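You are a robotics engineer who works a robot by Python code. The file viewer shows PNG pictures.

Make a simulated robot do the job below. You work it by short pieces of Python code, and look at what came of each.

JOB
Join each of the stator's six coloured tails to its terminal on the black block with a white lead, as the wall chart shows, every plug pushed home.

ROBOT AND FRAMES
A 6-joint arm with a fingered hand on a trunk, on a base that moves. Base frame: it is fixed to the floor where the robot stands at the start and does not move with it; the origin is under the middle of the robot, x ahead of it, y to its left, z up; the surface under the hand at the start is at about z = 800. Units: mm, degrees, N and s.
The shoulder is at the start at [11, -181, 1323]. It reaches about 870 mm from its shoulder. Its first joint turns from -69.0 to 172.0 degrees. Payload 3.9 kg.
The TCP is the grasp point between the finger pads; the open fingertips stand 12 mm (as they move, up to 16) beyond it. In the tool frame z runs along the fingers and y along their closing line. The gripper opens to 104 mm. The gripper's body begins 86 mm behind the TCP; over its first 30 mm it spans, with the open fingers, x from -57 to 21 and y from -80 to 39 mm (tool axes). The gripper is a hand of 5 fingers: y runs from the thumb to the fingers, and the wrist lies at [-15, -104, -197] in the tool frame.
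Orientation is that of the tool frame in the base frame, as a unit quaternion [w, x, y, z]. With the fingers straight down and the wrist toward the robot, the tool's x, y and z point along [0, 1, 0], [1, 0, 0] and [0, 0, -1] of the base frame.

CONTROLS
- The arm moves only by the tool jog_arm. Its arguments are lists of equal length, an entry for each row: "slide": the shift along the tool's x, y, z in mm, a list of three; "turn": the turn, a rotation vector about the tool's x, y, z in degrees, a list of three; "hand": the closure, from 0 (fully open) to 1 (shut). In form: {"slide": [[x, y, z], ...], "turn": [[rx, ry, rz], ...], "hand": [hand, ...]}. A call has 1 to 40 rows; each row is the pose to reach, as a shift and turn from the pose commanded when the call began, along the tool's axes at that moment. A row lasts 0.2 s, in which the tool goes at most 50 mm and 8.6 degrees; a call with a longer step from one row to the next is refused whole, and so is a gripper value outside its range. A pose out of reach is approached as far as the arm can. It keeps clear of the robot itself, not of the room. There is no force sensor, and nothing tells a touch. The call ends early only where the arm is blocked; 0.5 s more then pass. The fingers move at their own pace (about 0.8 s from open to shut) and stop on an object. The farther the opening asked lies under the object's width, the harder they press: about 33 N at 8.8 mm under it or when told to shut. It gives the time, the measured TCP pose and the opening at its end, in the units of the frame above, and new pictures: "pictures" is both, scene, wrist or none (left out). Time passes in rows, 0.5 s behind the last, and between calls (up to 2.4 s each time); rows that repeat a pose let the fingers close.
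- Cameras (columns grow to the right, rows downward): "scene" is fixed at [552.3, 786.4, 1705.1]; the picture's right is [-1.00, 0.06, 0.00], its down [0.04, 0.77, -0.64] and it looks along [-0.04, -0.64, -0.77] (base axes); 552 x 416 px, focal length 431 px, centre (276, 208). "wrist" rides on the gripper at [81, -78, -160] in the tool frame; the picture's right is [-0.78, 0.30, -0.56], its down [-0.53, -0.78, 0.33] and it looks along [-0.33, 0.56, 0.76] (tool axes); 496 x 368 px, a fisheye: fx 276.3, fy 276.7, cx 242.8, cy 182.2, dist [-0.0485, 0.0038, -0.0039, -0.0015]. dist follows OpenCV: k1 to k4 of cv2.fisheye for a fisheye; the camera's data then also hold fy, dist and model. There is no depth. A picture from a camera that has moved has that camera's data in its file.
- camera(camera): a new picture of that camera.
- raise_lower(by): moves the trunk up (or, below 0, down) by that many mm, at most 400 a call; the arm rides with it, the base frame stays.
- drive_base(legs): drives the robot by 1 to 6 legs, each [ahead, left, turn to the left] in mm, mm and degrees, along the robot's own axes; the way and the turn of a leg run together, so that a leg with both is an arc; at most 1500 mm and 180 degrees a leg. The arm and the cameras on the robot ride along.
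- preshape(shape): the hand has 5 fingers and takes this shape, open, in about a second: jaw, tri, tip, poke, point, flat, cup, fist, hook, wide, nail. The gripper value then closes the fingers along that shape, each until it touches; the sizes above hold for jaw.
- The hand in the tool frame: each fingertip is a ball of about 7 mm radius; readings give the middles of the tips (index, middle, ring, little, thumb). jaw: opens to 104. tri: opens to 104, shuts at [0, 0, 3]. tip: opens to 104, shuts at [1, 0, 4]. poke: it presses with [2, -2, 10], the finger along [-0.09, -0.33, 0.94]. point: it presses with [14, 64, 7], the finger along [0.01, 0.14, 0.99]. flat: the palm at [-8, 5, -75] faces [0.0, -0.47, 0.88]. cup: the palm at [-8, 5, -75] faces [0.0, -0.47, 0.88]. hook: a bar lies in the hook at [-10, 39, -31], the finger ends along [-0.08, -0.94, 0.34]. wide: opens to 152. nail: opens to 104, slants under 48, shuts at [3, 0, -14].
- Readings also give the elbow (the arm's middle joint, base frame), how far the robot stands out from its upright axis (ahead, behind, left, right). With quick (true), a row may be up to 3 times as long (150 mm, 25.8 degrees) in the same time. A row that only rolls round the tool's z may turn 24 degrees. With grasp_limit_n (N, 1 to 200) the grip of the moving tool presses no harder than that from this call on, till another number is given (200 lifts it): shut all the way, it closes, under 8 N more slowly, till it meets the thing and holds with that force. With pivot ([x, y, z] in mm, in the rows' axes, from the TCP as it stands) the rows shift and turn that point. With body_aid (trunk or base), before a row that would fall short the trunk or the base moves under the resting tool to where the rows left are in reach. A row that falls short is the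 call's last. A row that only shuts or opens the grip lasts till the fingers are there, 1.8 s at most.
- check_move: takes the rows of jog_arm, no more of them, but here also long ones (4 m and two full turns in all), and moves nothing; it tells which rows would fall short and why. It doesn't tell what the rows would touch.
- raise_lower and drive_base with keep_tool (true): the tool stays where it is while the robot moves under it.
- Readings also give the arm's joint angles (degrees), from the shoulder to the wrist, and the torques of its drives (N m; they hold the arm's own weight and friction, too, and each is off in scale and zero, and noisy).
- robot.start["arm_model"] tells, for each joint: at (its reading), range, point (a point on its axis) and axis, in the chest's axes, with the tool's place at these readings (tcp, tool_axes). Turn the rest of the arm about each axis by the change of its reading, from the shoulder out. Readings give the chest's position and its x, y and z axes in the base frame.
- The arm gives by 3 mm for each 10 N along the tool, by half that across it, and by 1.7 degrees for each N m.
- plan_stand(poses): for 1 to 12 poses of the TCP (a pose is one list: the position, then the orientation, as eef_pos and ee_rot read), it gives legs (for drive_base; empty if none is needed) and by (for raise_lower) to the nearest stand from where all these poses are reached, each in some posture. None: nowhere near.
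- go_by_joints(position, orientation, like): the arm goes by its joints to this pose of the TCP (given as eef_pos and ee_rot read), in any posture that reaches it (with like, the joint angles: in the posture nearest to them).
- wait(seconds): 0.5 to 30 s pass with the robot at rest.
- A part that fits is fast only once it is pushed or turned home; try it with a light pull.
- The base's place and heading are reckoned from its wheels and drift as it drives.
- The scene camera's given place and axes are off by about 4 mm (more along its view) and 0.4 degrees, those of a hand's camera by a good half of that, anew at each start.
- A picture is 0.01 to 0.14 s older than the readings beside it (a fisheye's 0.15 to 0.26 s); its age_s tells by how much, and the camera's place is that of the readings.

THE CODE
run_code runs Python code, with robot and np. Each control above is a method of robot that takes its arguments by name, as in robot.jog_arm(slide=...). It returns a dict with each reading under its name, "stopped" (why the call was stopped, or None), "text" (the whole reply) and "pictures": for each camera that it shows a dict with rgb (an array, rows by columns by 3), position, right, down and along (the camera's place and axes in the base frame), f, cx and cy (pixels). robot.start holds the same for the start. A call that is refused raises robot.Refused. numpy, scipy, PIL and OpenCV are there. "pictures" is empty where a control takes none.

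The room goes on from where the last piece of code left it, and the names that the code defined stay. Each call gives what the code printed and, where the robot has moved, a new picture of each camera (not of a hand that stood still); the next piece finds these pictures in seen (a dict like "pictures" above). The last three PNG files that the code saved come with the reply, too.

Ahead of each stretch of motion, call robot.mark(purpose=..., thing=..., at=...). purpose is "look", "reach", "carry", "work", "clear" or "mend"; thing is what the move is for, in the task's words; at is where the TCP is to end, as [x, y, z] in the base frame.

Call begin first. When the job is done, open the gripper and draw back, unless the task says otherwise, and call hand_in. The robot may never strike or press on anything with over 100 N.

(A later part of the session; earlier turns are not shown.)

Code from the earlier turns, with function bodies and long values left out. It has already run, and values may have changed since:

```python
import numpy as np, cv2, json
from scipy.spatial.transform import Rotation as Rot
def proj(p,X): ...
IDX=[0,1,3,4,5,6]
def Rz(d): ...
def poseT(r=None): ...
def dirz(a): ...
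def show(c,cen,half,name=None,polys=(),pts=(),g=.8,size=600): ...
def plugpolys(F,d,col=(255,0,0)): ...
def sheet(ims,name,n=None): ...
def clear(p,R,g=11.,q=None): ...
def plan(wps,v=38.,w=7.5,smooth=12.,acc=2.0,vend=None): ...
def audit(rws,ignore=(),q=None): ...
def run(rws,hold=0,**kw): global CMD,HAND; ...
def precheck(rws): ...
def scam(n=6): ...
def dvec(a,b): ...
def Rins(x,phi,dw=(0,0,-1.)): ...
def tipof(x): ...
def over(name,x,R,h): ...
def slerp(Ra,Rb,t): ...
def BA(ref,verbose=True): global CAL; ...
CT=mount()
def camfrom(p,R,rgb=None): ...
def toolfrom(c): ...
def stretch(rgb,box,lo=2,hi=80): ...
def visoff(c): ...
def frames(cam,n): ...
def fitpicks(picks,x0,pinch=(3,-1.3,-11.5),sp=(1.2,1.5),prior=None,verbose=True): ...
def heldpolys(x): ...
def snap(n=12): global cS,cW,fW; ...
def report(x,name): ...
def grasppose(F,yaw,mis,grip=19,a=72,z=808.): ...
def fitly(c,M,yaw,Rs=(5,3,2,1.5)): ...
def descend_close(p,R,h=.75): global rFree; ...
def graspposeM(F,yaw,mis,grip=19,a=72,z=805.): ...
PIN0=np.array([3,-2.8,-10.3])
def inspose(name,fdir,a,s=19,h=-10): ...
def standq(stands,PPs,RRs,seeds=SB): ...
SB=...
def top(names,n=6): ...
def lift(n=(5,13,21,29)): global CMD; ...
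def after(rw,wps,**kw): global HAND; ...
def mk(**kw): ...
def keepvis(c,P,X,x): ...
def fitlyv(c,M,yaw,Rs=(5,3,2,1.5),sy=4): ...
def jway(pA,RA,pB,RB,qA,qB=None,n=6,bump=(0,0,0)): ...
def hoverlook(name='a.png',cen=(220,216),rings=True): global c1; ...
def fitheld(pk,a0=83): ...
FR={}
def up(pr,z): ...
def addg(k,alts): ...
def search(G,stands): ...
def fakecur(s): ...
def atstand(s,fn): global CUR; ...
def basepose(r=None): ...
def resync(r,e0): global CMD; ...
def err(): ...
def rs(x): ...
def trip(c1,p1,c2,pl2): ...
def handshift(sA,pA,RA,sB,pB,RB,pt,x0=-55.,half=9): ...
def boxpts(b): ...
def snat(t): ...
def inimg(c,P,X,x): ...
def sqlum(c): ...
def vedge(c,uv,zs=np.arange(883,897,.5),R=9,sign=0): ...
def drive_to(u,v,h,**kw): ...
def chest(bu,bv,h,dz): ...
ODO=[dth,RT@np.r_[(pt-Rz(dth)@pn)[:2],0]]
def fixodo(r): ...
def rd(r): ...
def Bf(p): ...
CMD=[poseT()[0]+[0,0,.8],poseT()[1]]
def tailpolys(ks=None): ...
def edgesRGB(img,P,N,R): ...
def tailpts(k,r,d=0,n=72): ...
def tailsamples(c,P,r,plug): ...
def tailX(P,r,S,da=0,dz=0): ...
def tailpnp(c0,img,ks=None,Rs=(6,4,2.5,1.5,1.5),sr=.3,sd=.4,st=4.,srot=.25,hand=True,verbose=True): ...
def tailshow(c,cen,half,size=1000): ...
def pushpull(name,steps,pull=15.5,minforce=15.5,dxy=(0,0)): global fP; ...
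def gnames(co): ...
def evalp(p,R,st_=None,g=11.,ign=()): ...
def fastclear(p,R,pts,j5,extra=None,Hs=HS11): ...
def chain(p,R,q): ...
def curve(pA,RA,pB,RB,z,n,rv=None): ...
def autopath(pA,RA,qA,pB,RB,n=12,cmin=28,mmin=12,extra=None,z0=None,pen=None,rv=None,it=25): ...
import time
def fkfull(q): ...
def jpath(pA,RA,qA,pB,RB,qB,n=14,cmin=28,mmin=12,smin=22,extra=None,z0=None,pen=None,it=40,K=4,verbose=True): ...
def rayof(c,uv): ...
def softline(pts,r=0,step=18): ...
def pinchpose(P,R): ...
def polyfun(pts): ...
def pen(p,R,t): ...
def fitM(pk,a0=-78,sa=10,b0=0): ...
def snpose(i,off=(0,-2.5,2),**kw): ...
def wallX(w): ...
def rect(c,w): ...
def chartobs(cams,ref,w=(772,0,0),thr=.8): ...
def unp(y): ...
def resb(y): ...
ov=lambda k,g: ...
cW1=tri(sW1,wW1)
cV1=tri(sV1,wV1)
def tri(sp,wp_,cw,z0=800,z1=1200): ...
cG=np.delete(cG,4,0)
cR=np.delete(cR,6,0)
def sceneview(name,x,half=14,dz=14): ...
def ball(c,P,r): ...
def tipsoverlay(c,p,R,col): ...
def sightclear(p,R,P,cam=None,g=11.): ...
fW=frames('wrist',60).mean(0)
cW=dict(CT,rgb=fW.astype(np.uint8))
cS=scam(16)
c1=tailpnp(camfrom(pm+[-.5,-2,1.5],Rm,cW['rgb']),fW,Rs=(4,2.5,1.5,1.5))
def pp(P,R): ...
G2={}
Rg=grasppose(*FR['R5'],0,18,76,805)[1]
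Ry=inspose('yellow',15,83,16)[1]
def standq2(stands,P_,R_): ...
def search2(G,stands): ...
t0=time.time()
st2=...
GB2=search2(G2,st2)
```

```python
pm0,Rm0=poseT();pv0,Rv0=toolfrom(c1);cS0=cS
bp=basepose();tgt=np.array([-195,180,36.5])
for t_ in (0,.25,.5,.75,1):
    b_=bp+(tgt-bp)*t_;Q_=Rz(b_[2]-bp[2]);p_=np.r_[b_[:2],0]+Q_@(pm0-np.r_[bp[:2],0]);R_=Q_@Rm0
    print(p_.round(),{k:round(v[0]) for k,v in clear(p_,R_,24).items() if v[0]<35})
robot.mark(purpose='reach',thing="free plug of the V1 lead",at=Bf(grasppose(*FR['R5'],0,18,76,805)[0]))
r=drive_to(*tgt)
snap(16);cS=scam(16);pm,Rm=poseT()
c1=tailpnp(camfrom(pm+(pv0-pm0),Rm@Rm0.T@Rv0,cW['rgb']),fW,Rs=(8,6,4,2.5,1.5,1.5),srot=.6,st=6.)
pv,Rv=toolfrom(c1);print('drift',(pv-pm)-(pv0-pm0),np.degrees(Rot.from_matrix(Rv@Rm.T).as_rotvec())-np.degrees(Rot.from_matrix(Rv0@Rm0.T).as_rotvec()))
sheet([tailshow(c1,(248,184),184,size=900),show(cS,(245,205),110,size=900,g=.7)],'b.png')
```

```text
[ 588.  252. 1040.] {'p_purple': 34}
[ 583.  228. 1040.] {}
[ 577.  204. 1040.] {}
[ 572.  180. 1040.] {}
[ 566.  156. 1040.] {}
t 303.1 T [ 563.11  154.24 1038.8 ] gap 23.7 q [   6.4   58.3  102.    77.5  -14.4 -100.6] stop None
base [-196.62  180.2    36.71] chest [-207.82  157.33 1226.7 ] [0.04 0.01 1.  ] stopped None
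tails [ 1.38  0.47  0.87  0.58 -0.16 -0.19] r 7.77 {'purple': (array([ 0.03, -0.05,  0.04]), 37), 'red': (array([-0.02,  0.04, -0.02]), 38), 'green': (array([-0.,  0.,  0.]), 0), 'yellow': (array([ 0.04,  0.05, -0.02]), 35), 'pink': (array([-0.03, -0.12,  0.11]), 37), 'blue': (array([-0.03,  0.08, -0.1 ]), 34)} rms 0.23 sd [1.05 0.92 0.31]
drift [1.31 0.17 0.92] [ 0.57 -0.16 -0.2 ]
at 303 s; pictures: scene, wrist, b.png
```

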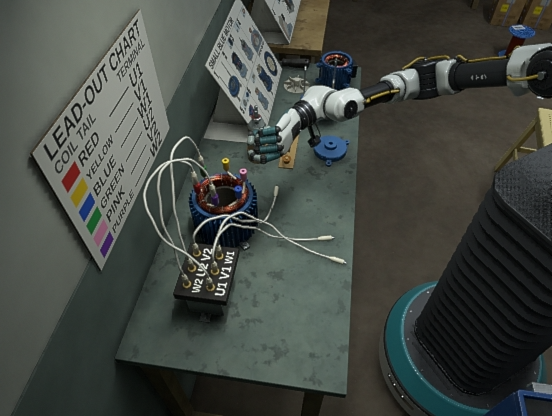

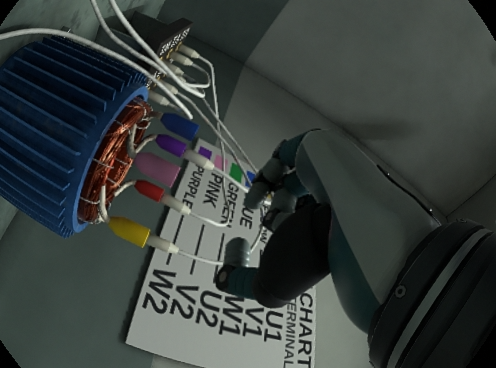

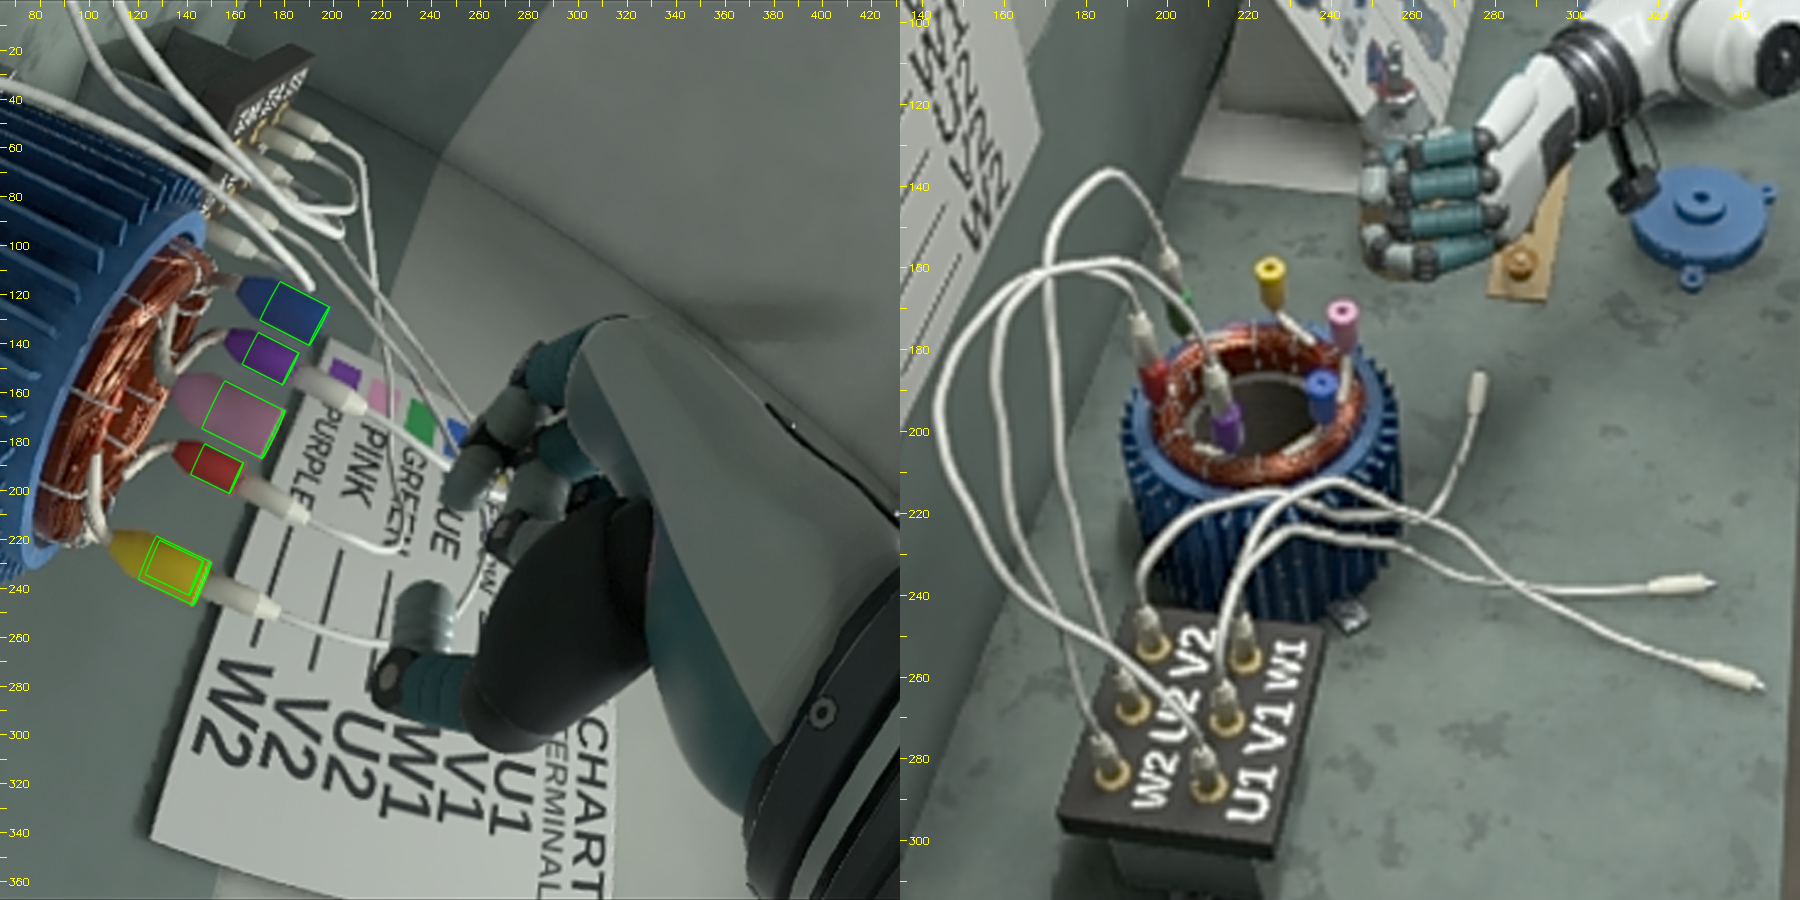

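```python
F5,y5=FR['R5']
gp=grasppose(F5+[0,2.5,0],y5,-8,18,75,805)
cP=[(616,256,1030),(630,262,1075),(670,280,1100)]
SOFT=softline(cG,2)+softline(cR,2)+softline(cP,2)+softline(cW1[:6],2)+softline(cV1[:5],2)
b_,Q_=standq([tuple(basepose())+(-95,)],np.array([gp[0]]),np.array([gp[1]]),SB);print(b_,Q_)
wp=jpath(CMD[0],CMD[1],np.array(CUR['joint angles']),*up(gp,65),Q_[0,0],cmin=35,n=14)
rw=plan([(p_,R_,.76) for p_,R_ in wp]+[(*up(gp,22),.76)],v=34,w=7.4,smooth=8,acc=3)
audit(rw)
if precheck(rw):
    robot.mark(purpose='reach',thing="free plug of the V1 lead",at=Bf(gp[0]))
    r=run(rw)
    snap(8);ch=camfrom(CMD[0]+[0,0,poseT()[0][2]-CMD[0][2]],CMD[1],cW['rgb'])
    F5n,y5n=fitlyv(ch,(F5-17*dirz(y5))[:2]+[0,2.5],y5,sy=15);print(F5n-F5)
    sheet([show(ch,proj(ch,F5-17*dirz(y5)),50,polys=plugpolys(F5n,dirz(y5n)),size=900,g=.7),show(cS,(290,215),80,size=900,g=.7)],'b.png')
```

```text
[[18.33]] [[[ 22.63  28.55   0.    78.84  68.67 -96.67 -55.21]]]
cost 500 clear [38 35 38 47 52 58 68 74 75 81 79 74 72 62] sv [28 36 44 52 60 65 67 68 70 73 75 77 78 79] margin [13 13 13 15 16 18 21 23 26 28 29 23 18 13]
18 rows; joint margins [72.05 12.89 40.59 84.59 14.26 70.91] end q [ 26.51  29.34  81.44  69.55 -98.91 -52.04] | near: {'table': (19.3, 'row17', 's0')}
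check: every row is in reach
t 307.7 T [357.79 212.79 813.6 ] gap 24.3 q [ 27.   29.4  81.3  69.4 -99.4 -51.8] stop None
   meas-cmd [ 4.26 -1.01  0.52] rot [-0.27  0.06 -0.1 ] tips [1.4, 19.1, -13.8] [1.3, -20.0, -14.3] tau [14.4   9.06  6.87  0.17 -0.05 -0.11]
lying [ 353.83  212.42 -165.75] 0.54 [106]
[-1.1   3.88  0.  ]
at 308 s; pictures: scene, wrist, b.png
```

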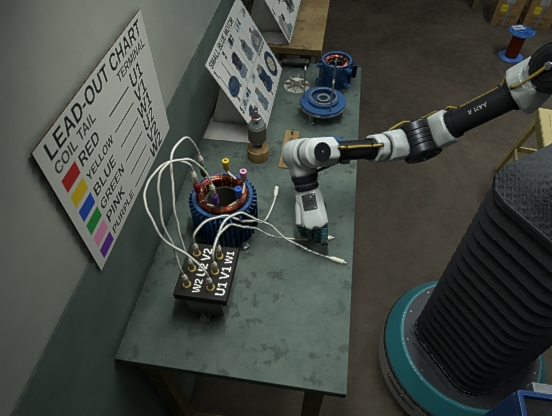

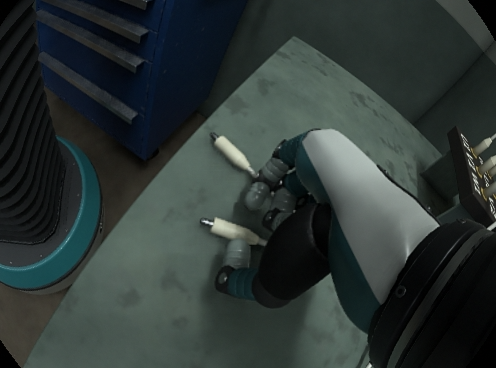

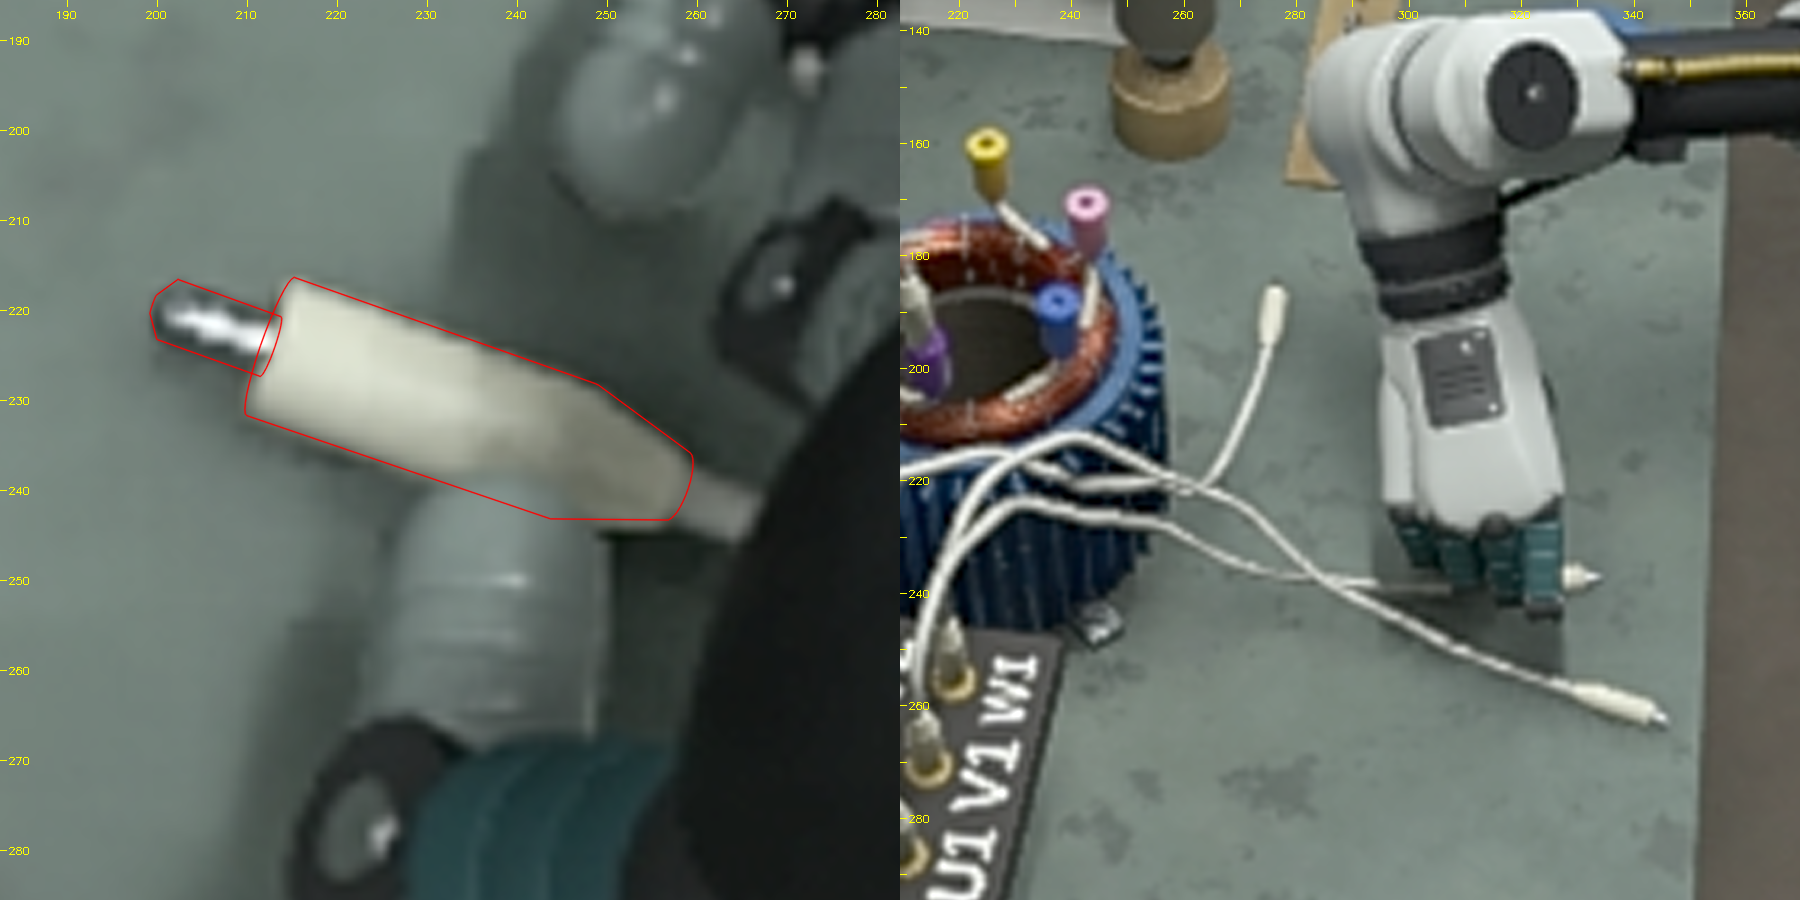

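```python
gp=grasppose(F5n,y5n,-6,19,75,804.8)
robot.mark(purpose='reach',thing="free plug of the V1 lead",at=Bf(gp[0]))
descend_close(*gp,h=.76)
snap(8)
sheet([show(cW,(238,224),50,size=900,g=.6),show(cS,(290,215),80,size=900,g=.7)],'b.png')
HX=np.array([19.5,-4,-11,84.,0]);PHI=108
for fd in (10,18,26): print('Xyellow',fd,*evalp(*inspose('yellow',fd,83,16),ign=('t_yellow',)))
Rend=Rins(np.r_[0,0,0,81,0],PHI);hov=(over('yellow',HX,Rend,24)+[-2.5,2,-3],Rend)
lf=lift();pL,RD,_=lf[-1];qL=audit(lf)
PS=pL+RD@PIN0;PE=hov[0]+Rend@PIN0
way=[(375,205,910),(420,190,1010),(480,170,1085),(550,150,1120),(610,140,1115),(632,140,1078)]
des=polyfun([PS]+way+[PE]);ex=np.array([np.r_[tipof(HX),3]])
SOFT=softline(cG,2)+softline(cR,2)+softline(cP,2)
b_,Q_=standq([tuple(basepose())+(-95,)],np.array([hov[0]]),np.array([hov[1]]),SB);print(b_,Q_)
wp=jpath(pL,RD,qL,*hov,Q_[0,0],n=20,K=6,pen=pen,cmin=22,mmin=10,smin=30,extra=ex,it=25)
V1top=CAL['pts']['V1']+[0,0,38]
for i,((p_,R_),q) in enumerate(zip(wp,jpath.Q)):
    rear=p_+R_@(HX[:3]-36*dvec(*HX[3:]));print(i,(p_+R_@PIN0).round(),round(np.linalg.norm(rear-V1top)),'pin',(R_@dvec(*HX[3:])).round(2),'y',R_[:,1].round(2),q[IDX].round())
```

```text
t 310.4 T [356.05 216.43 793.8 ] gap 6.7 q [ 26.7  28.   78.3  67.5 -97.5 -54.3] stop None
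   meas-cmd [2.45 1.72 2.92] rot [-0.2   0.08 -0.04] tips [3.0, 8.7, -12.3] [2.7, -13.3, -15.0] tau [13.65  8.48  6.75  0.13 -0.15 -0.02]
force (0.9, array([ 0.73, -0.07,  0.92]))
Xyellow 10 [23, 21] [17, 49, 85, 85, -24, -122] {'t_pink': (7, 9)}
Xyellow 18 [20, 17] [21, 52, 77, 108, -34, -143] {'t_pink': (8, 8)}
Xyellow 26 [17, 17] [27, 51, 67, 117, -48, -155] {'t_pink': (8, 8)}
4 rows; joint margins [ 92.14  39.98  53.66  93.54  16.17 117.44] end q [ 26.25  30.13  82.44  70.46 -98.83 -51.  ] | near: {'table': (1.9, 'row0', 's0')}
[[19.21]] [[[  22.29   52.79    0.     81.08   99.58  -35.13 -131.39]]]
cost 900 clear [ 52  76 101 107 109 118 119 113 110 110 113 115 112 110 108  84  61  44  36  18] sv [78 78 76 73 70 67 63 61 58 57 55 54 54 56 59 61 59 54 49 43] margin [16 17 18 20 22 24 22 20 18 16 14 13 12 13 14 16 18 19 20 20]
0 [361. 209. 856.] 293 pin [-0.98 -0.19  0.09] y [-0.19  0.98  0.06] [ 26.  33.  86.  73. -99. -52.]
1 [367. 207. 881.] 283 pin [-0.97 -0.24  0.01] y [-0.24  0.97  0.08] [ 26.  35.  90.  76. -98. -53.]
2 [375. 205. 906.] 275 pin [-0.96 -0.27 -0.06] y [-0.28  0.96  0.1 ] [ 27.  38.  93.  79. -97. -55.]
3 [384. 202. 930.] 268 pin [-0.94 -0.3  -0.14] y [-0.31  0.94  0.12] [ 27.  41.  95.  82. -95. -57.]
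4 [395. 199. 954.] 265 pin [-0.92 -0.31 -0.23] y [-0.34  0.93  0.12] [ 28.  44.  97.  84. -93. -59.]
5 [405. 195. 978.] 265 pin [-0.89 -0.33 -0.31] y [-0.38  0.92  0.12] [ 29.  47.  98.  86. -91. -61.]
6 [ 417.  191. 1001.] 267 pin [-0.86 -0.33 -0.39] y [-0.4   0.91  0.11] [ 30.  50.  99.  87. -89. -64.]
7 [ 430.  186. 1023.] 271 pin [-0.82 -0.33 -0.47] y [-0.43  0.9   0.1 ] [ 31.  52. 100.  89. -87. -67.]
8 [ 445.  182. 1043.] 276 pin [-0.77 -0.32 -0.54] y [-0.44  0.89  0.1 ] [ 32.  54.  99.  90. -85. -71.]
9 [ 462.  177. 1063.] 283 pin [-0.73 -0.3  -0.62] y [-0.45  0.89  0.1 ] [ 33.  56.  97.  91. -82. -75.]
10 [ 481.  170. 1081.] 292 pin [-0.67 -0.27 -0.69] y [-0.46  0.88  0.1 ] [ 34.  58.  96.  92. -79. -79.]
11 [ 500.  164. 1095.] 301 pin [-0.61 -0.24 -0.75] y [-0.45  0.89  0.08] [ 35.  59.  94.  92. -75. -83.]
12 [ 521.  158. 1108.] 310 pin [-0.54 -0.21 -0.82] y [-0.45  0.89  0.07] [ 36.  60.  93.  92. -71. -88.]
13 [ 545.  152. 1116.] 317 pin [-0.46 -0.17 -0.87] y [-0.43  0.9   0.06] [ 36.  59.  90.  91. -67. -94.]
14 [ 572.  147. 1119.] 323 pin [-0.38 -0.11 -0.92] y [-0.4   0.91  0.06] [  37.   58.   86.   91.  -62. -100.]
15 [ 597.  142. 1115.] 324 pin [-0.3  -0.05 -0.95] y [-0.37  0.93  0.07] [  38.   56.   82.   91.  -57. -107.]
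16 [ 616.  140. 1102.] 321 pin [-0.23 -0.01 -0.97] y [-0.34  0.94  0.07] [  37.   54.   79.   93.  -51. -114.]
17 [ 626.  140. 1082.] 311 pin [-0.16  0.01 -0.99] y [-0.32  0.94  0.06] [  35.   53.   77.   94.  -46. -120.]
18 [ 625.  143. 1059.] 296 pin [-0.1   0.   -0.99] y [-0.31  0.95  0.04] [  31.   52.   78.   96.  -41. -126.]
19 [ 615.  147. 1034.] 280 pin [-0.05 -0.02 -1.  ] y [-0.31  0.95  0.  ] [  26.   52.   80.   99.  -36. -132.]
at 310 s; pictures: scene, wrist, b.png
```

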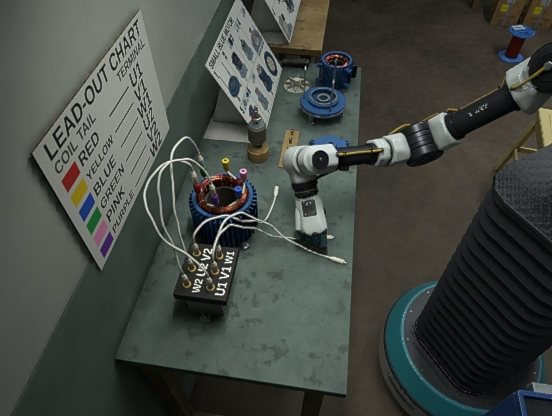

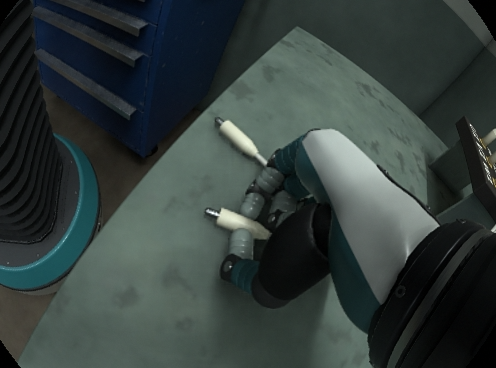

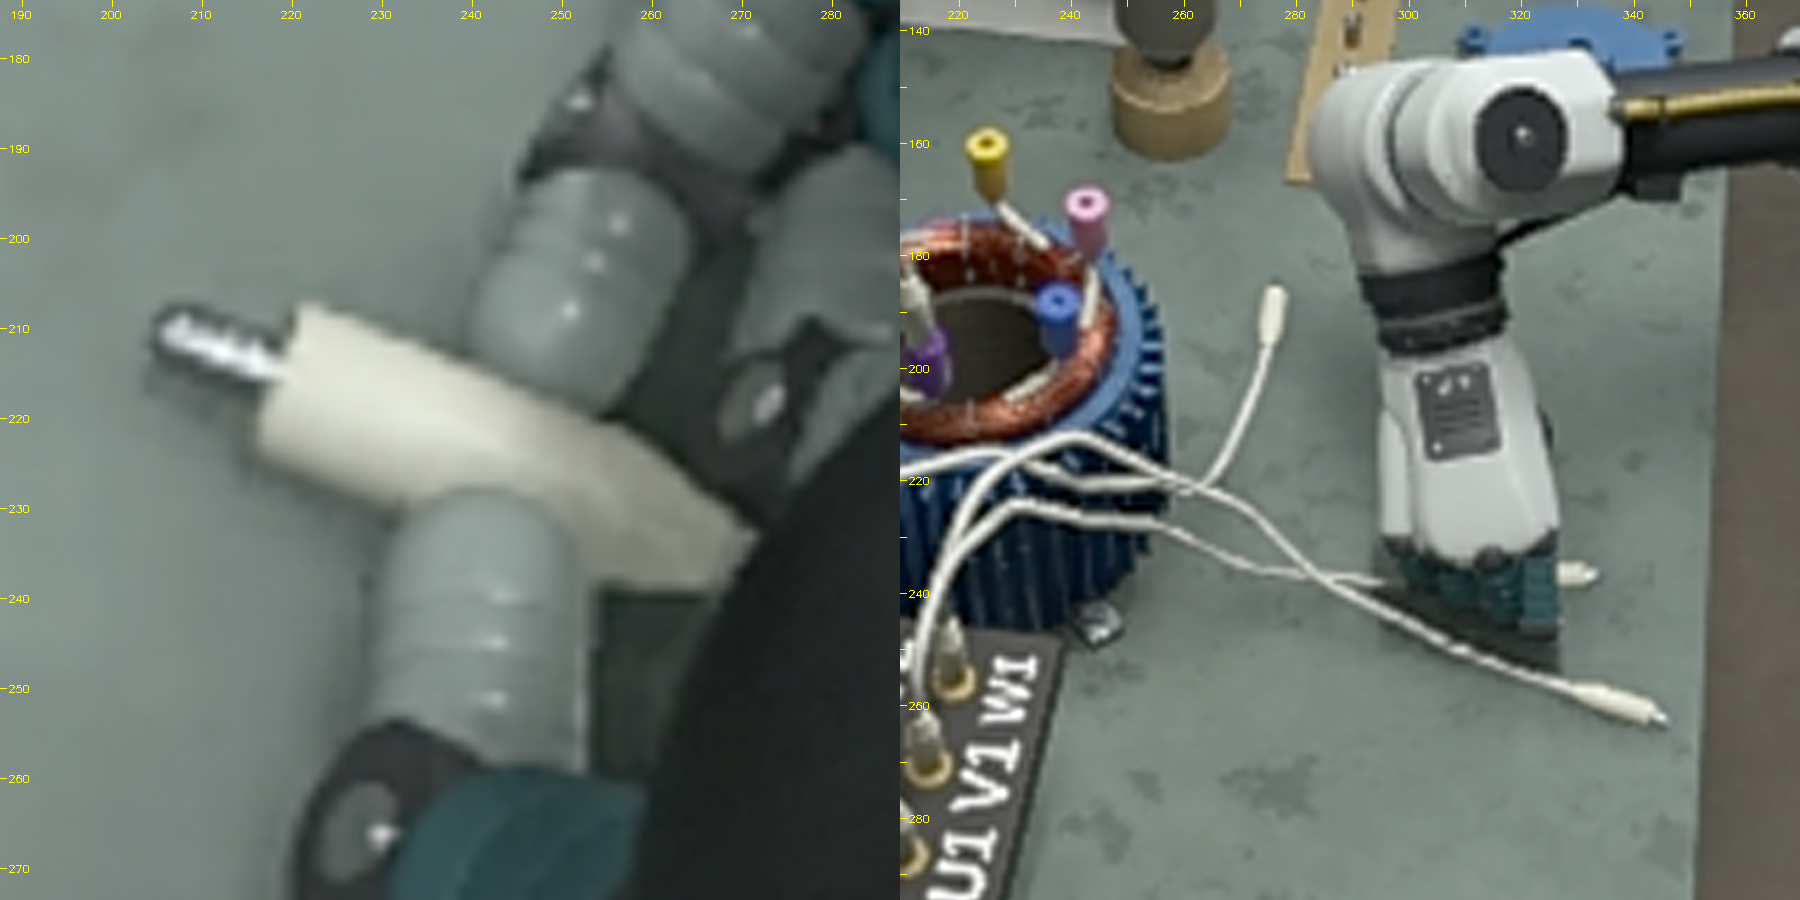

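```python
way=[(365,190,910),(388,160,1010),(440,142,1085),(520,136,1130),(595,136,1130),(632,138,1085)]
des=polyfun([PS]+way+[PE])
wp=jpath(pL,RD,qL,*hov,Q_[0,0],n=20,K=6,pen=pen,cmin=22,mmin=10,smin=30,extra=ex,it=20,z0=jpath.z)
for i,((p_,R_),q) in enumerate(zip(wp,jpath.Q)):
    rear=p_+R_@(HX[:3]-36*dvec(*HX[3:]));print(i,(p_+R_@PIN0).round(),round(np.linalg.norm(rear-V1top)),'pin',(R_@dvec(*HX[3:])).round(2),q[IDX].round())
wpY=wp
rw=after(lf,[(p_,R_,1.) for p_,R_ in wp[:11]],v=28,w=6,smooth=8,acc=2.5)
audit(rw)
if precheck(rw):
    robot.mark(purpose='carry',thing="V1 lead's plug to the yellow tail",at=Bf(hov[0]))
    run(rw[:4],grasp_limit_n=5)
    r=run(rw[4:],grasp_limit_n=18)
    snap(12)
    sheet([show(cW,(248,184),184,size=900,g=.7),show(cS,(255,195),110,size=900,g=.7)],'a.png')
```

```text
cost 1056 clear [ 53  80 106 120 128 138 144 148 147 145 144 144 136 130 120  93  67  47  36  18] sv [78 76 73 70 65 60 56 53 51 49 49 48 49 52 56 60 60 55 49 43] margin [15 15 15 16 17 18 17 14 13 11 10 10 10 11 13 15 17 19 20 20]
0 [358. 204. 858.] 297 pin [-0.97 -0.2   0.1 ] [  26.   33.   86.   74. -100.  -52.]
1 [361. 197. 885.] 293 pin [-0.97 -0.26  0.04] [  26.   37.   90.   78. -100.  -53.]
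2 [366. 190. 911.] 291 pin [-0.95 -0.3  -0.02] [  26.   40.   93.   82. -100.  -54.]
3 [371. 182. 937.] 292 pin [-0.94 -0.34 -0.09] [ 27.  44.  96.  85. -99. -55.]
4 [377. 174. 964.] 295 pin [-0.91 -0.37 -0.16] [ 27.  48.  99.  88. -98. -57.]
5 [384. 166. 990.] 300 pin [-0.89 -0.4  -0.24] [ 28.  52. 101.  90. -97. -59.]
6 [ 394.  159. 1015.] 307 pin [-0.85 -0.42 -0.31] [ 29.  55. 102.  92. -96. -61.]
7 [ 406.  153. 1039.] 313 pin [-0.82 -0.43 -0.38] [ 31.  58. 102.  94. -94. -64.]
8 [ 422.  148. 1062.] 318 pin [-0.78 -0.43 -0.46] [ 33.  59. 101.  95. -93. -68.]
9 [ 442.  143. 1082.] 323 pin [-0.74 -0.4  -0.54] [ 35.  61.  99.  96. -90. -72.]
10 [ 464.  140. 1099.] 328 pin [-0.69 -0.37 -0.62] [ 37.  62.  96.  95. -87. -77.]
11 [ 487.  138. 1113.] 332 pin [-0.63 -0.32 -0.7 ] [ 38.  62.  95.  94. -83. -81.]
12 [ 512.  137. 1124.] 336 pin [-0.56 -0.28 -0.78] [ 38.  62.  93.  93. -78. -87.]
13 [ 539.  136. 1131.] 338 pin [-0.47 -0.22 -0.85] [ 39.  61.  90.  91. -72. -93.]
14 [ 568.  136. 1132.] 338 pin [-0.39 -0.16 -0.91] [ 39.  59.  86.  91. -66. -99.]
15 [ 595.  136. 1125.] 335 pin [-0.31 -0.09 -0.95] [  39.   57.   82.   91.  -60. -106.]
16 [ 615.  137. 1109.] 327 pin [-0.24 -0.03 -0.97] [  38.   55.   78.   92.  -53. -113.]
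17 [ 626.  138. 1086.] 314 pin [-0.17  0.   -0.99] [  36.   53.   77.   94.  -47. -120.]
18 [ 625.  142. 1060.] 298 pin [-0.11  0.   -0.99] [  32.   52.   77.   96.  -42. -126.]
19 [ 615.  147. 1034.] 280 pin [-0.05 -0.02 -1.  ] [  26.   52.   80.   99.  -36. -132.]
18 rows; joint margins [92.14 10.23 41.8  68.48 14.69 95.3 ] end q [ 36.7   61.77  96.48  95.41 -86.67 -76.7 ] | near: {'table': (1.9, 'row0', 's0')}
check: every row is in reach
t 311.7 T [356.66 215.93 823.1 ] gap 6.2 q [ 26.9  29.7  82.9  69.8 -99.5 -50. ] stop None
   meas-cmd [3.05 1.22 3.22] rot [-0.2   0.08 -0.04] tips [3.0, 8.7, -12.3] [3.3, -13.6, -14.9] tau [13.77  8.88  6.67  0.22  0.06 -0.07]
t 314.8 T [ 472.93  147.96 1092.7 ] gap 4.8 q [ 38.4  60.1  96.5  93.7 -88.2 -75.6] stop None
   meas-cmd [3.6  1.28 1.02] rot [ 0.15  0.06 -0.21] tips [4.0, 8.0, -13.2] [3.5, -12.7, -15.2] tau [12.78 11.35  3.75 -0.21  0.46 -0.02]
at 315 s; pictures: scene, wrist, a.png
```

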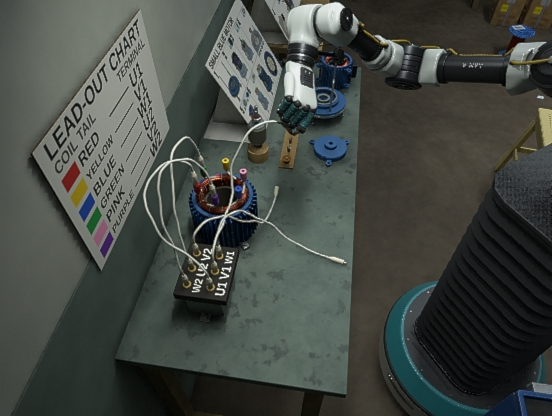

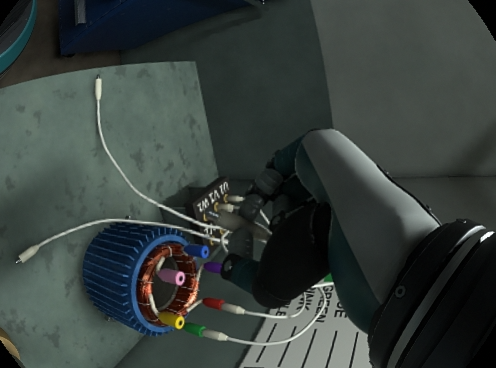

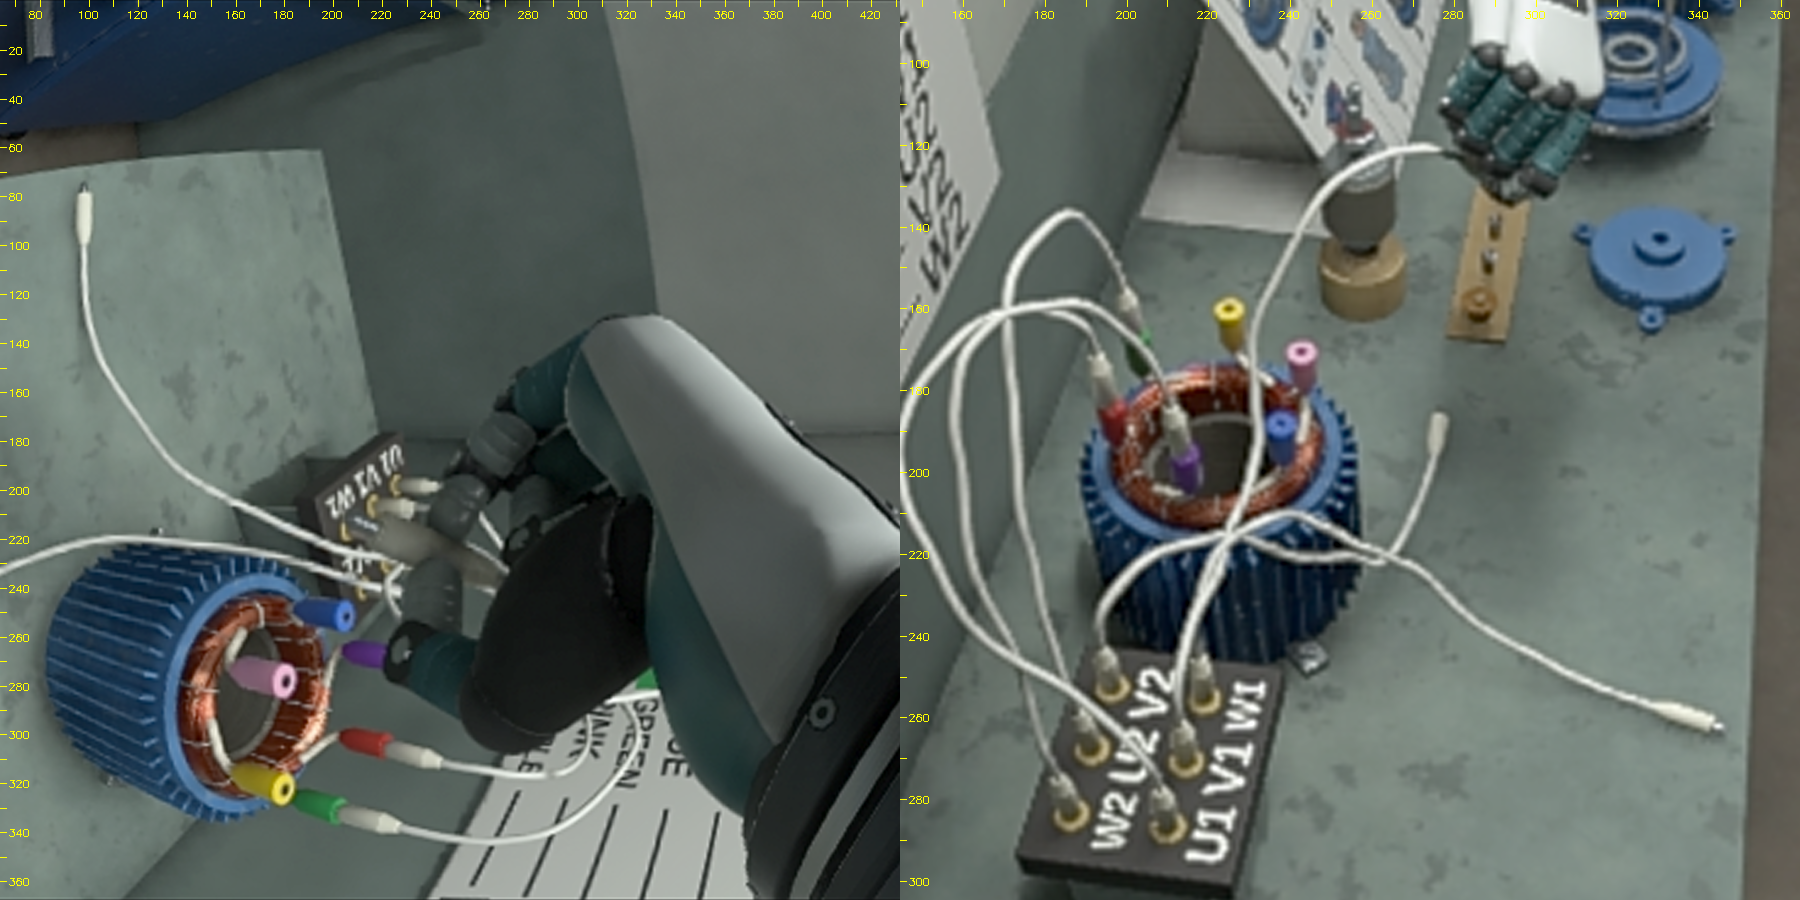

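```python
rw=plan([(p_,R_,1.) for p_,R_ in wpY[11:]],v=22,w=5.5,smooth=8,acc=3)
audit(rw)
if precheck(rw):
    robot.mark(purpose='carry',thing="V1 lead's plug to the yellow tail",at=Bf(hov[0]))
    r=run(rw,grasp_limit_n=18)
    frames('wrist',8);snap(40);fS=frames('scene',60).mean(0);cS=dict(cS,rgb=fS.astype(np.uint8));pm,Rm=poseT()
    c1=tailpnp(camfrom(pm+[0,-2,2],Rm,cW['rgb']),fW,Rs=(5,4,2.5,1.5,1.5));OFF=visoff(c1);print(OFF[0])
    sheet([tailshow(c1,(248,184),184,size=900),show(cS,(220,185),90,size=900,g=.7)],'a.png')
    pv,Rv=toolfrom(c1)
    sheet([show(dict(CT,rgb=stretch(fW,(205,200,268,245),1,97)),(236,224),36,size=950,g=.8),show(cS,proj(cS,pv+Rv@PIN0),16,size=950,g=.7)],'b.png')
```

```text
15 rows; joint margins [92.18  9.87 47.44 65.83 29.11 40.85] end q [  26.18   51.92   80.36   98.17  -36.17 -131.15] | near: {}
check: every row is in reach
t 318.8 T [ 627.42  154.23 1038.9 ] gap 4.8 q [  27.    51.5   80.9   95.8  -36.8 -129. ] stop None
   meas-cmd [3.44 1.19 3.94] rot [-0.11  0.33  0.02] tips [4.0, 8.0, -13.2] [3.5, -12.7, -15.2] tau [12.64 14.09  6.37 -0.1   0.65  0.07]
tails [-1.68  0.1  -0.93 -0.05 -0.3  -0.17] r 7.89 {'purple': (array([-0.08,  0.04,  0.  ]), 8), 'red': (array([-0.04,  0.08, -0.05]), 39), 'green': (array([-0.1 ,  0.13, -0.01]), 21), 'yellow': (array([ 0.13, -0.12, -0.11]), 37), 'pink': (array([ 0.04, -0.1 ,  0.14]), 29), 'blue': (array([ 0.06, -0.03,  0.03]), 29)} rms 0.25 sd [0.61 0.79 0.18]
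[ 1.67 -0.8   5.21]
at 319 s; pictures: scene, wrist, a.png, b.png
```

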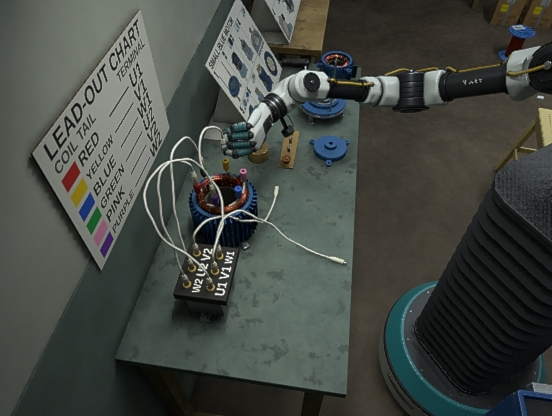

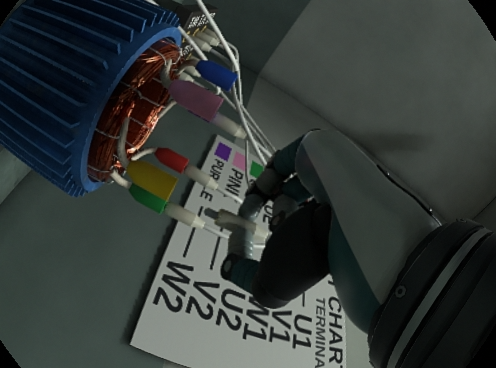

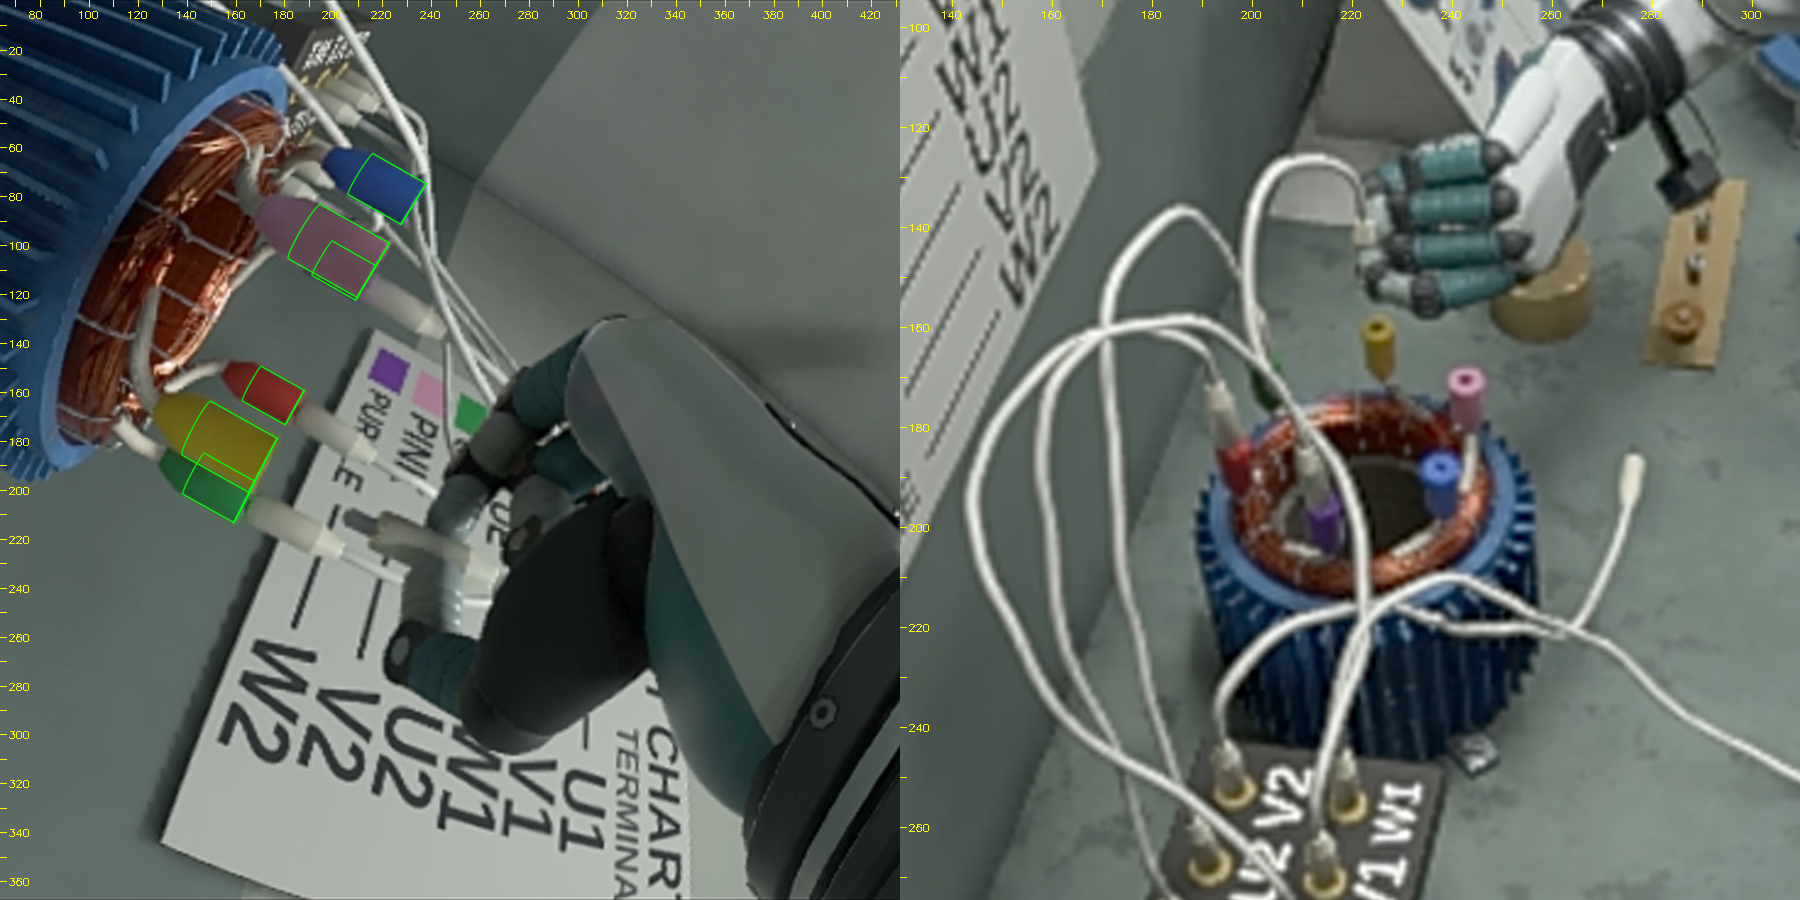

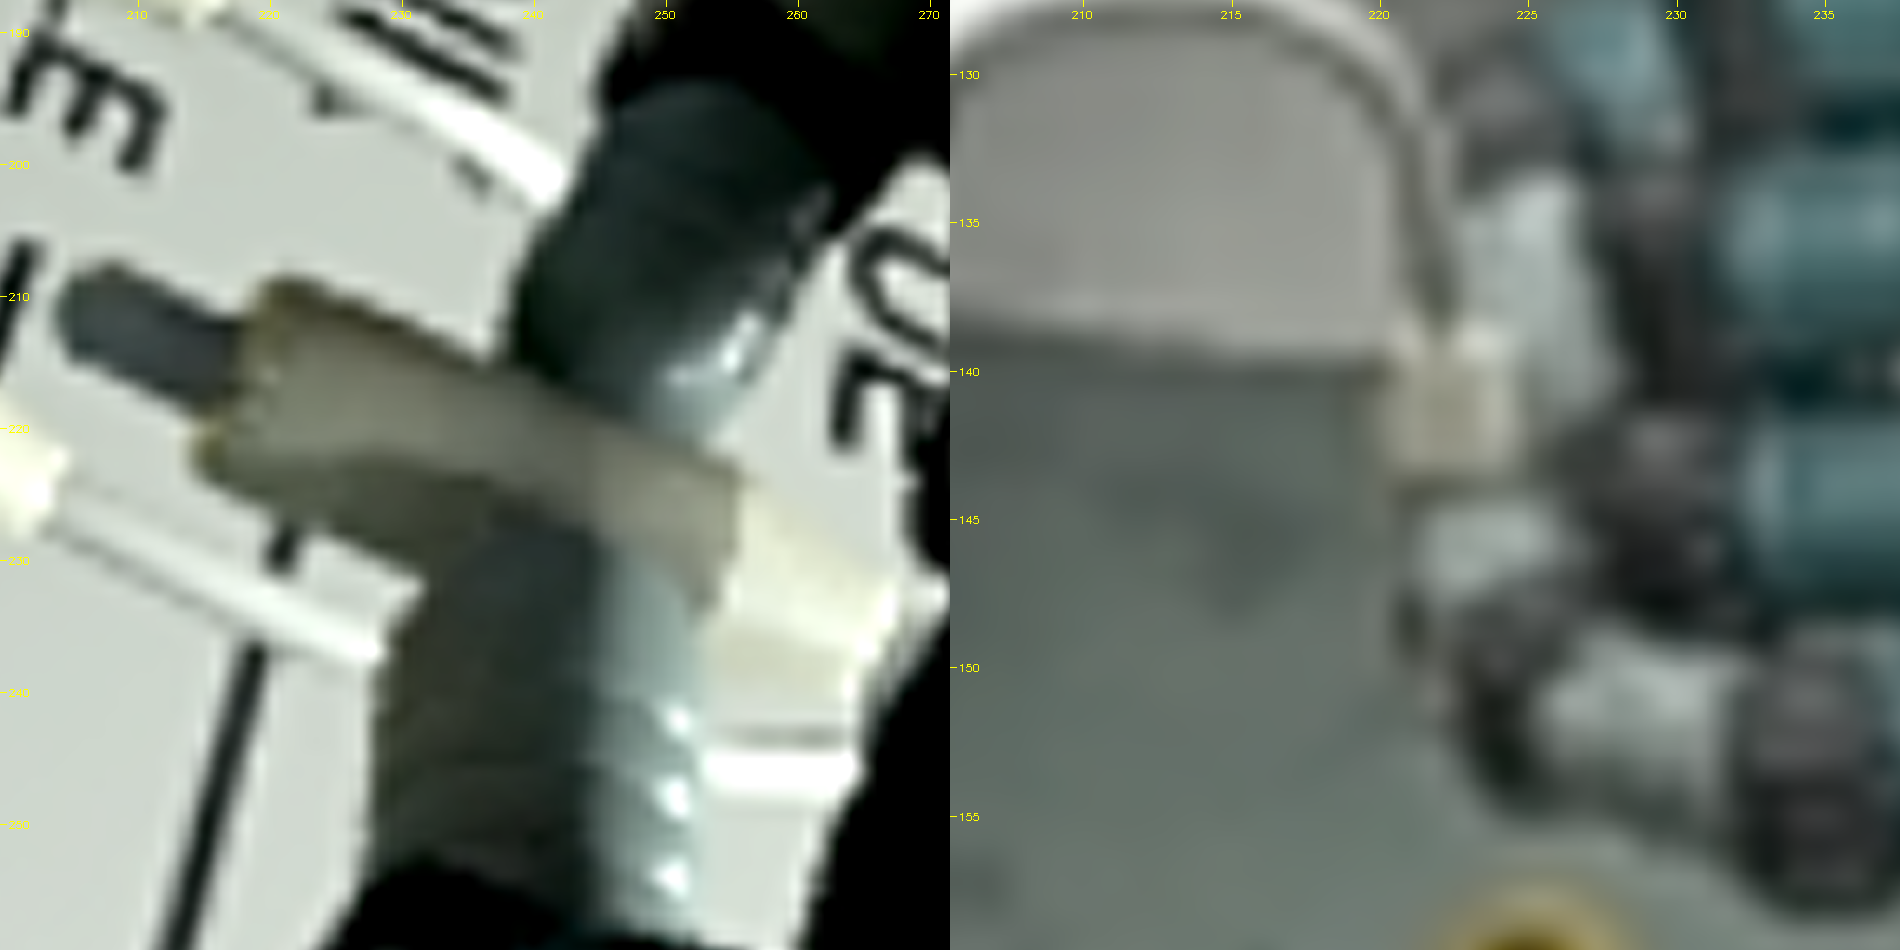

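```python
def totool(c,p,R): return dict(c,position=R.T@(c['position']-p),right=R.T@c['right'],down=R.T@c['down'],along=R.T@c['along'])
def fit2(pk,spk,a0=84,x0=None,pz=-13.,py=-3.6,verbose=True):
    pv,Rv=CMD[0]+OFF[0],OFF[1]@CMD[1];cT=totool(cS,pv,Rv)
    sg=dict(rear=.45,axis=.3,side=.4,tip=.4,pinside=.3)
    allp=list(pk)+[(cT,k,np.array(px)-[0,.3],sg[k]) for k,v in spk.items() for px in v]
    s=np.sign(a0)
    return fitpicks(allp,x0 if x0 is not None else [3.5+16*s,-4,-11,a0,0],pinch=(3.5,py,pz),sp=(1.5,2.5),prior=(np.array([19,0,0,a0,0]),np.array([99,99,99,8,99])),verbose=verbose)
pk=mk(tip=[(204.3,210.3)],pinside=[(210,208.2),(215,210.7),(207,215.1),(212,217.6)],side=[(226,210),(233,213.3),(252,221.8),(219,225.3),(229,230.2)],rim=[(214.2,221),(219.5,209.3),(219.2,215.7),(217.2,220.2)],rim2=[(255.7,225),(254.8,230),(252.8,235)],rear=[(265.5,235.3)])
xw=fitheld(pk,82);report(xw,'yellow')
xy=fit2(pk,dict(rear=[(222.2,138.8)],axis=[(222.3,141.8)]),80);report(xy,'yellow')
sheet([show(dict(CT,rgb=stretch(fW,(205,200,268,245),1,97)),(236,224),36,polys=heldpolys(xy),size=640,g=.8)]+sceneview('yellow',xy,14,38),'b.png')
```

```text
held [19.19 -3.04 -4.31 78.82 -2.68] +- [0.53 0.62 1.18 1.6  0.89] tip [28.99 -3.5  -2.38] grip from face 16.5 res [-0.51 -0.99  0.08 -0.36 -0.26  0.22  0.01 -0.34 -0.5  -1.59 -0.26 -0.34 -0.34 -0.13  0.2  -1.07 -0.85 -0.19 -1.43  0.46 -0.61 -1.89  0.   -0.03 -0.04 -0.8
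 -0.03]
tip - socket [ 6.18  3.94 25.49] lean [ 2.87 -2.04]
held [19.58 -4.16 -6.65 72.8  -0.11] +- [0.43 0.5  0.95 1.62 0.84] tip [29.13 -4.18 -3.7 ] grip from face 17.2 res [ 0.05 -0.59  0.12 -0.38 -0.46  0.06 -0.36 -0.87 -1.44 -1.93 -0.59  2.48  2.21  0.39  0.45  0.36 -3.14 -3.16  1.07  1.32  0.53 -1.97  0.28  0.35 -0.52  0.01
 -0.04 -0.07 -0.9  -0.  ]
tip - socket [ 5.12  2.9  25.56] lean [7.79 2.24]
at 319 s; pictures: b.png
```

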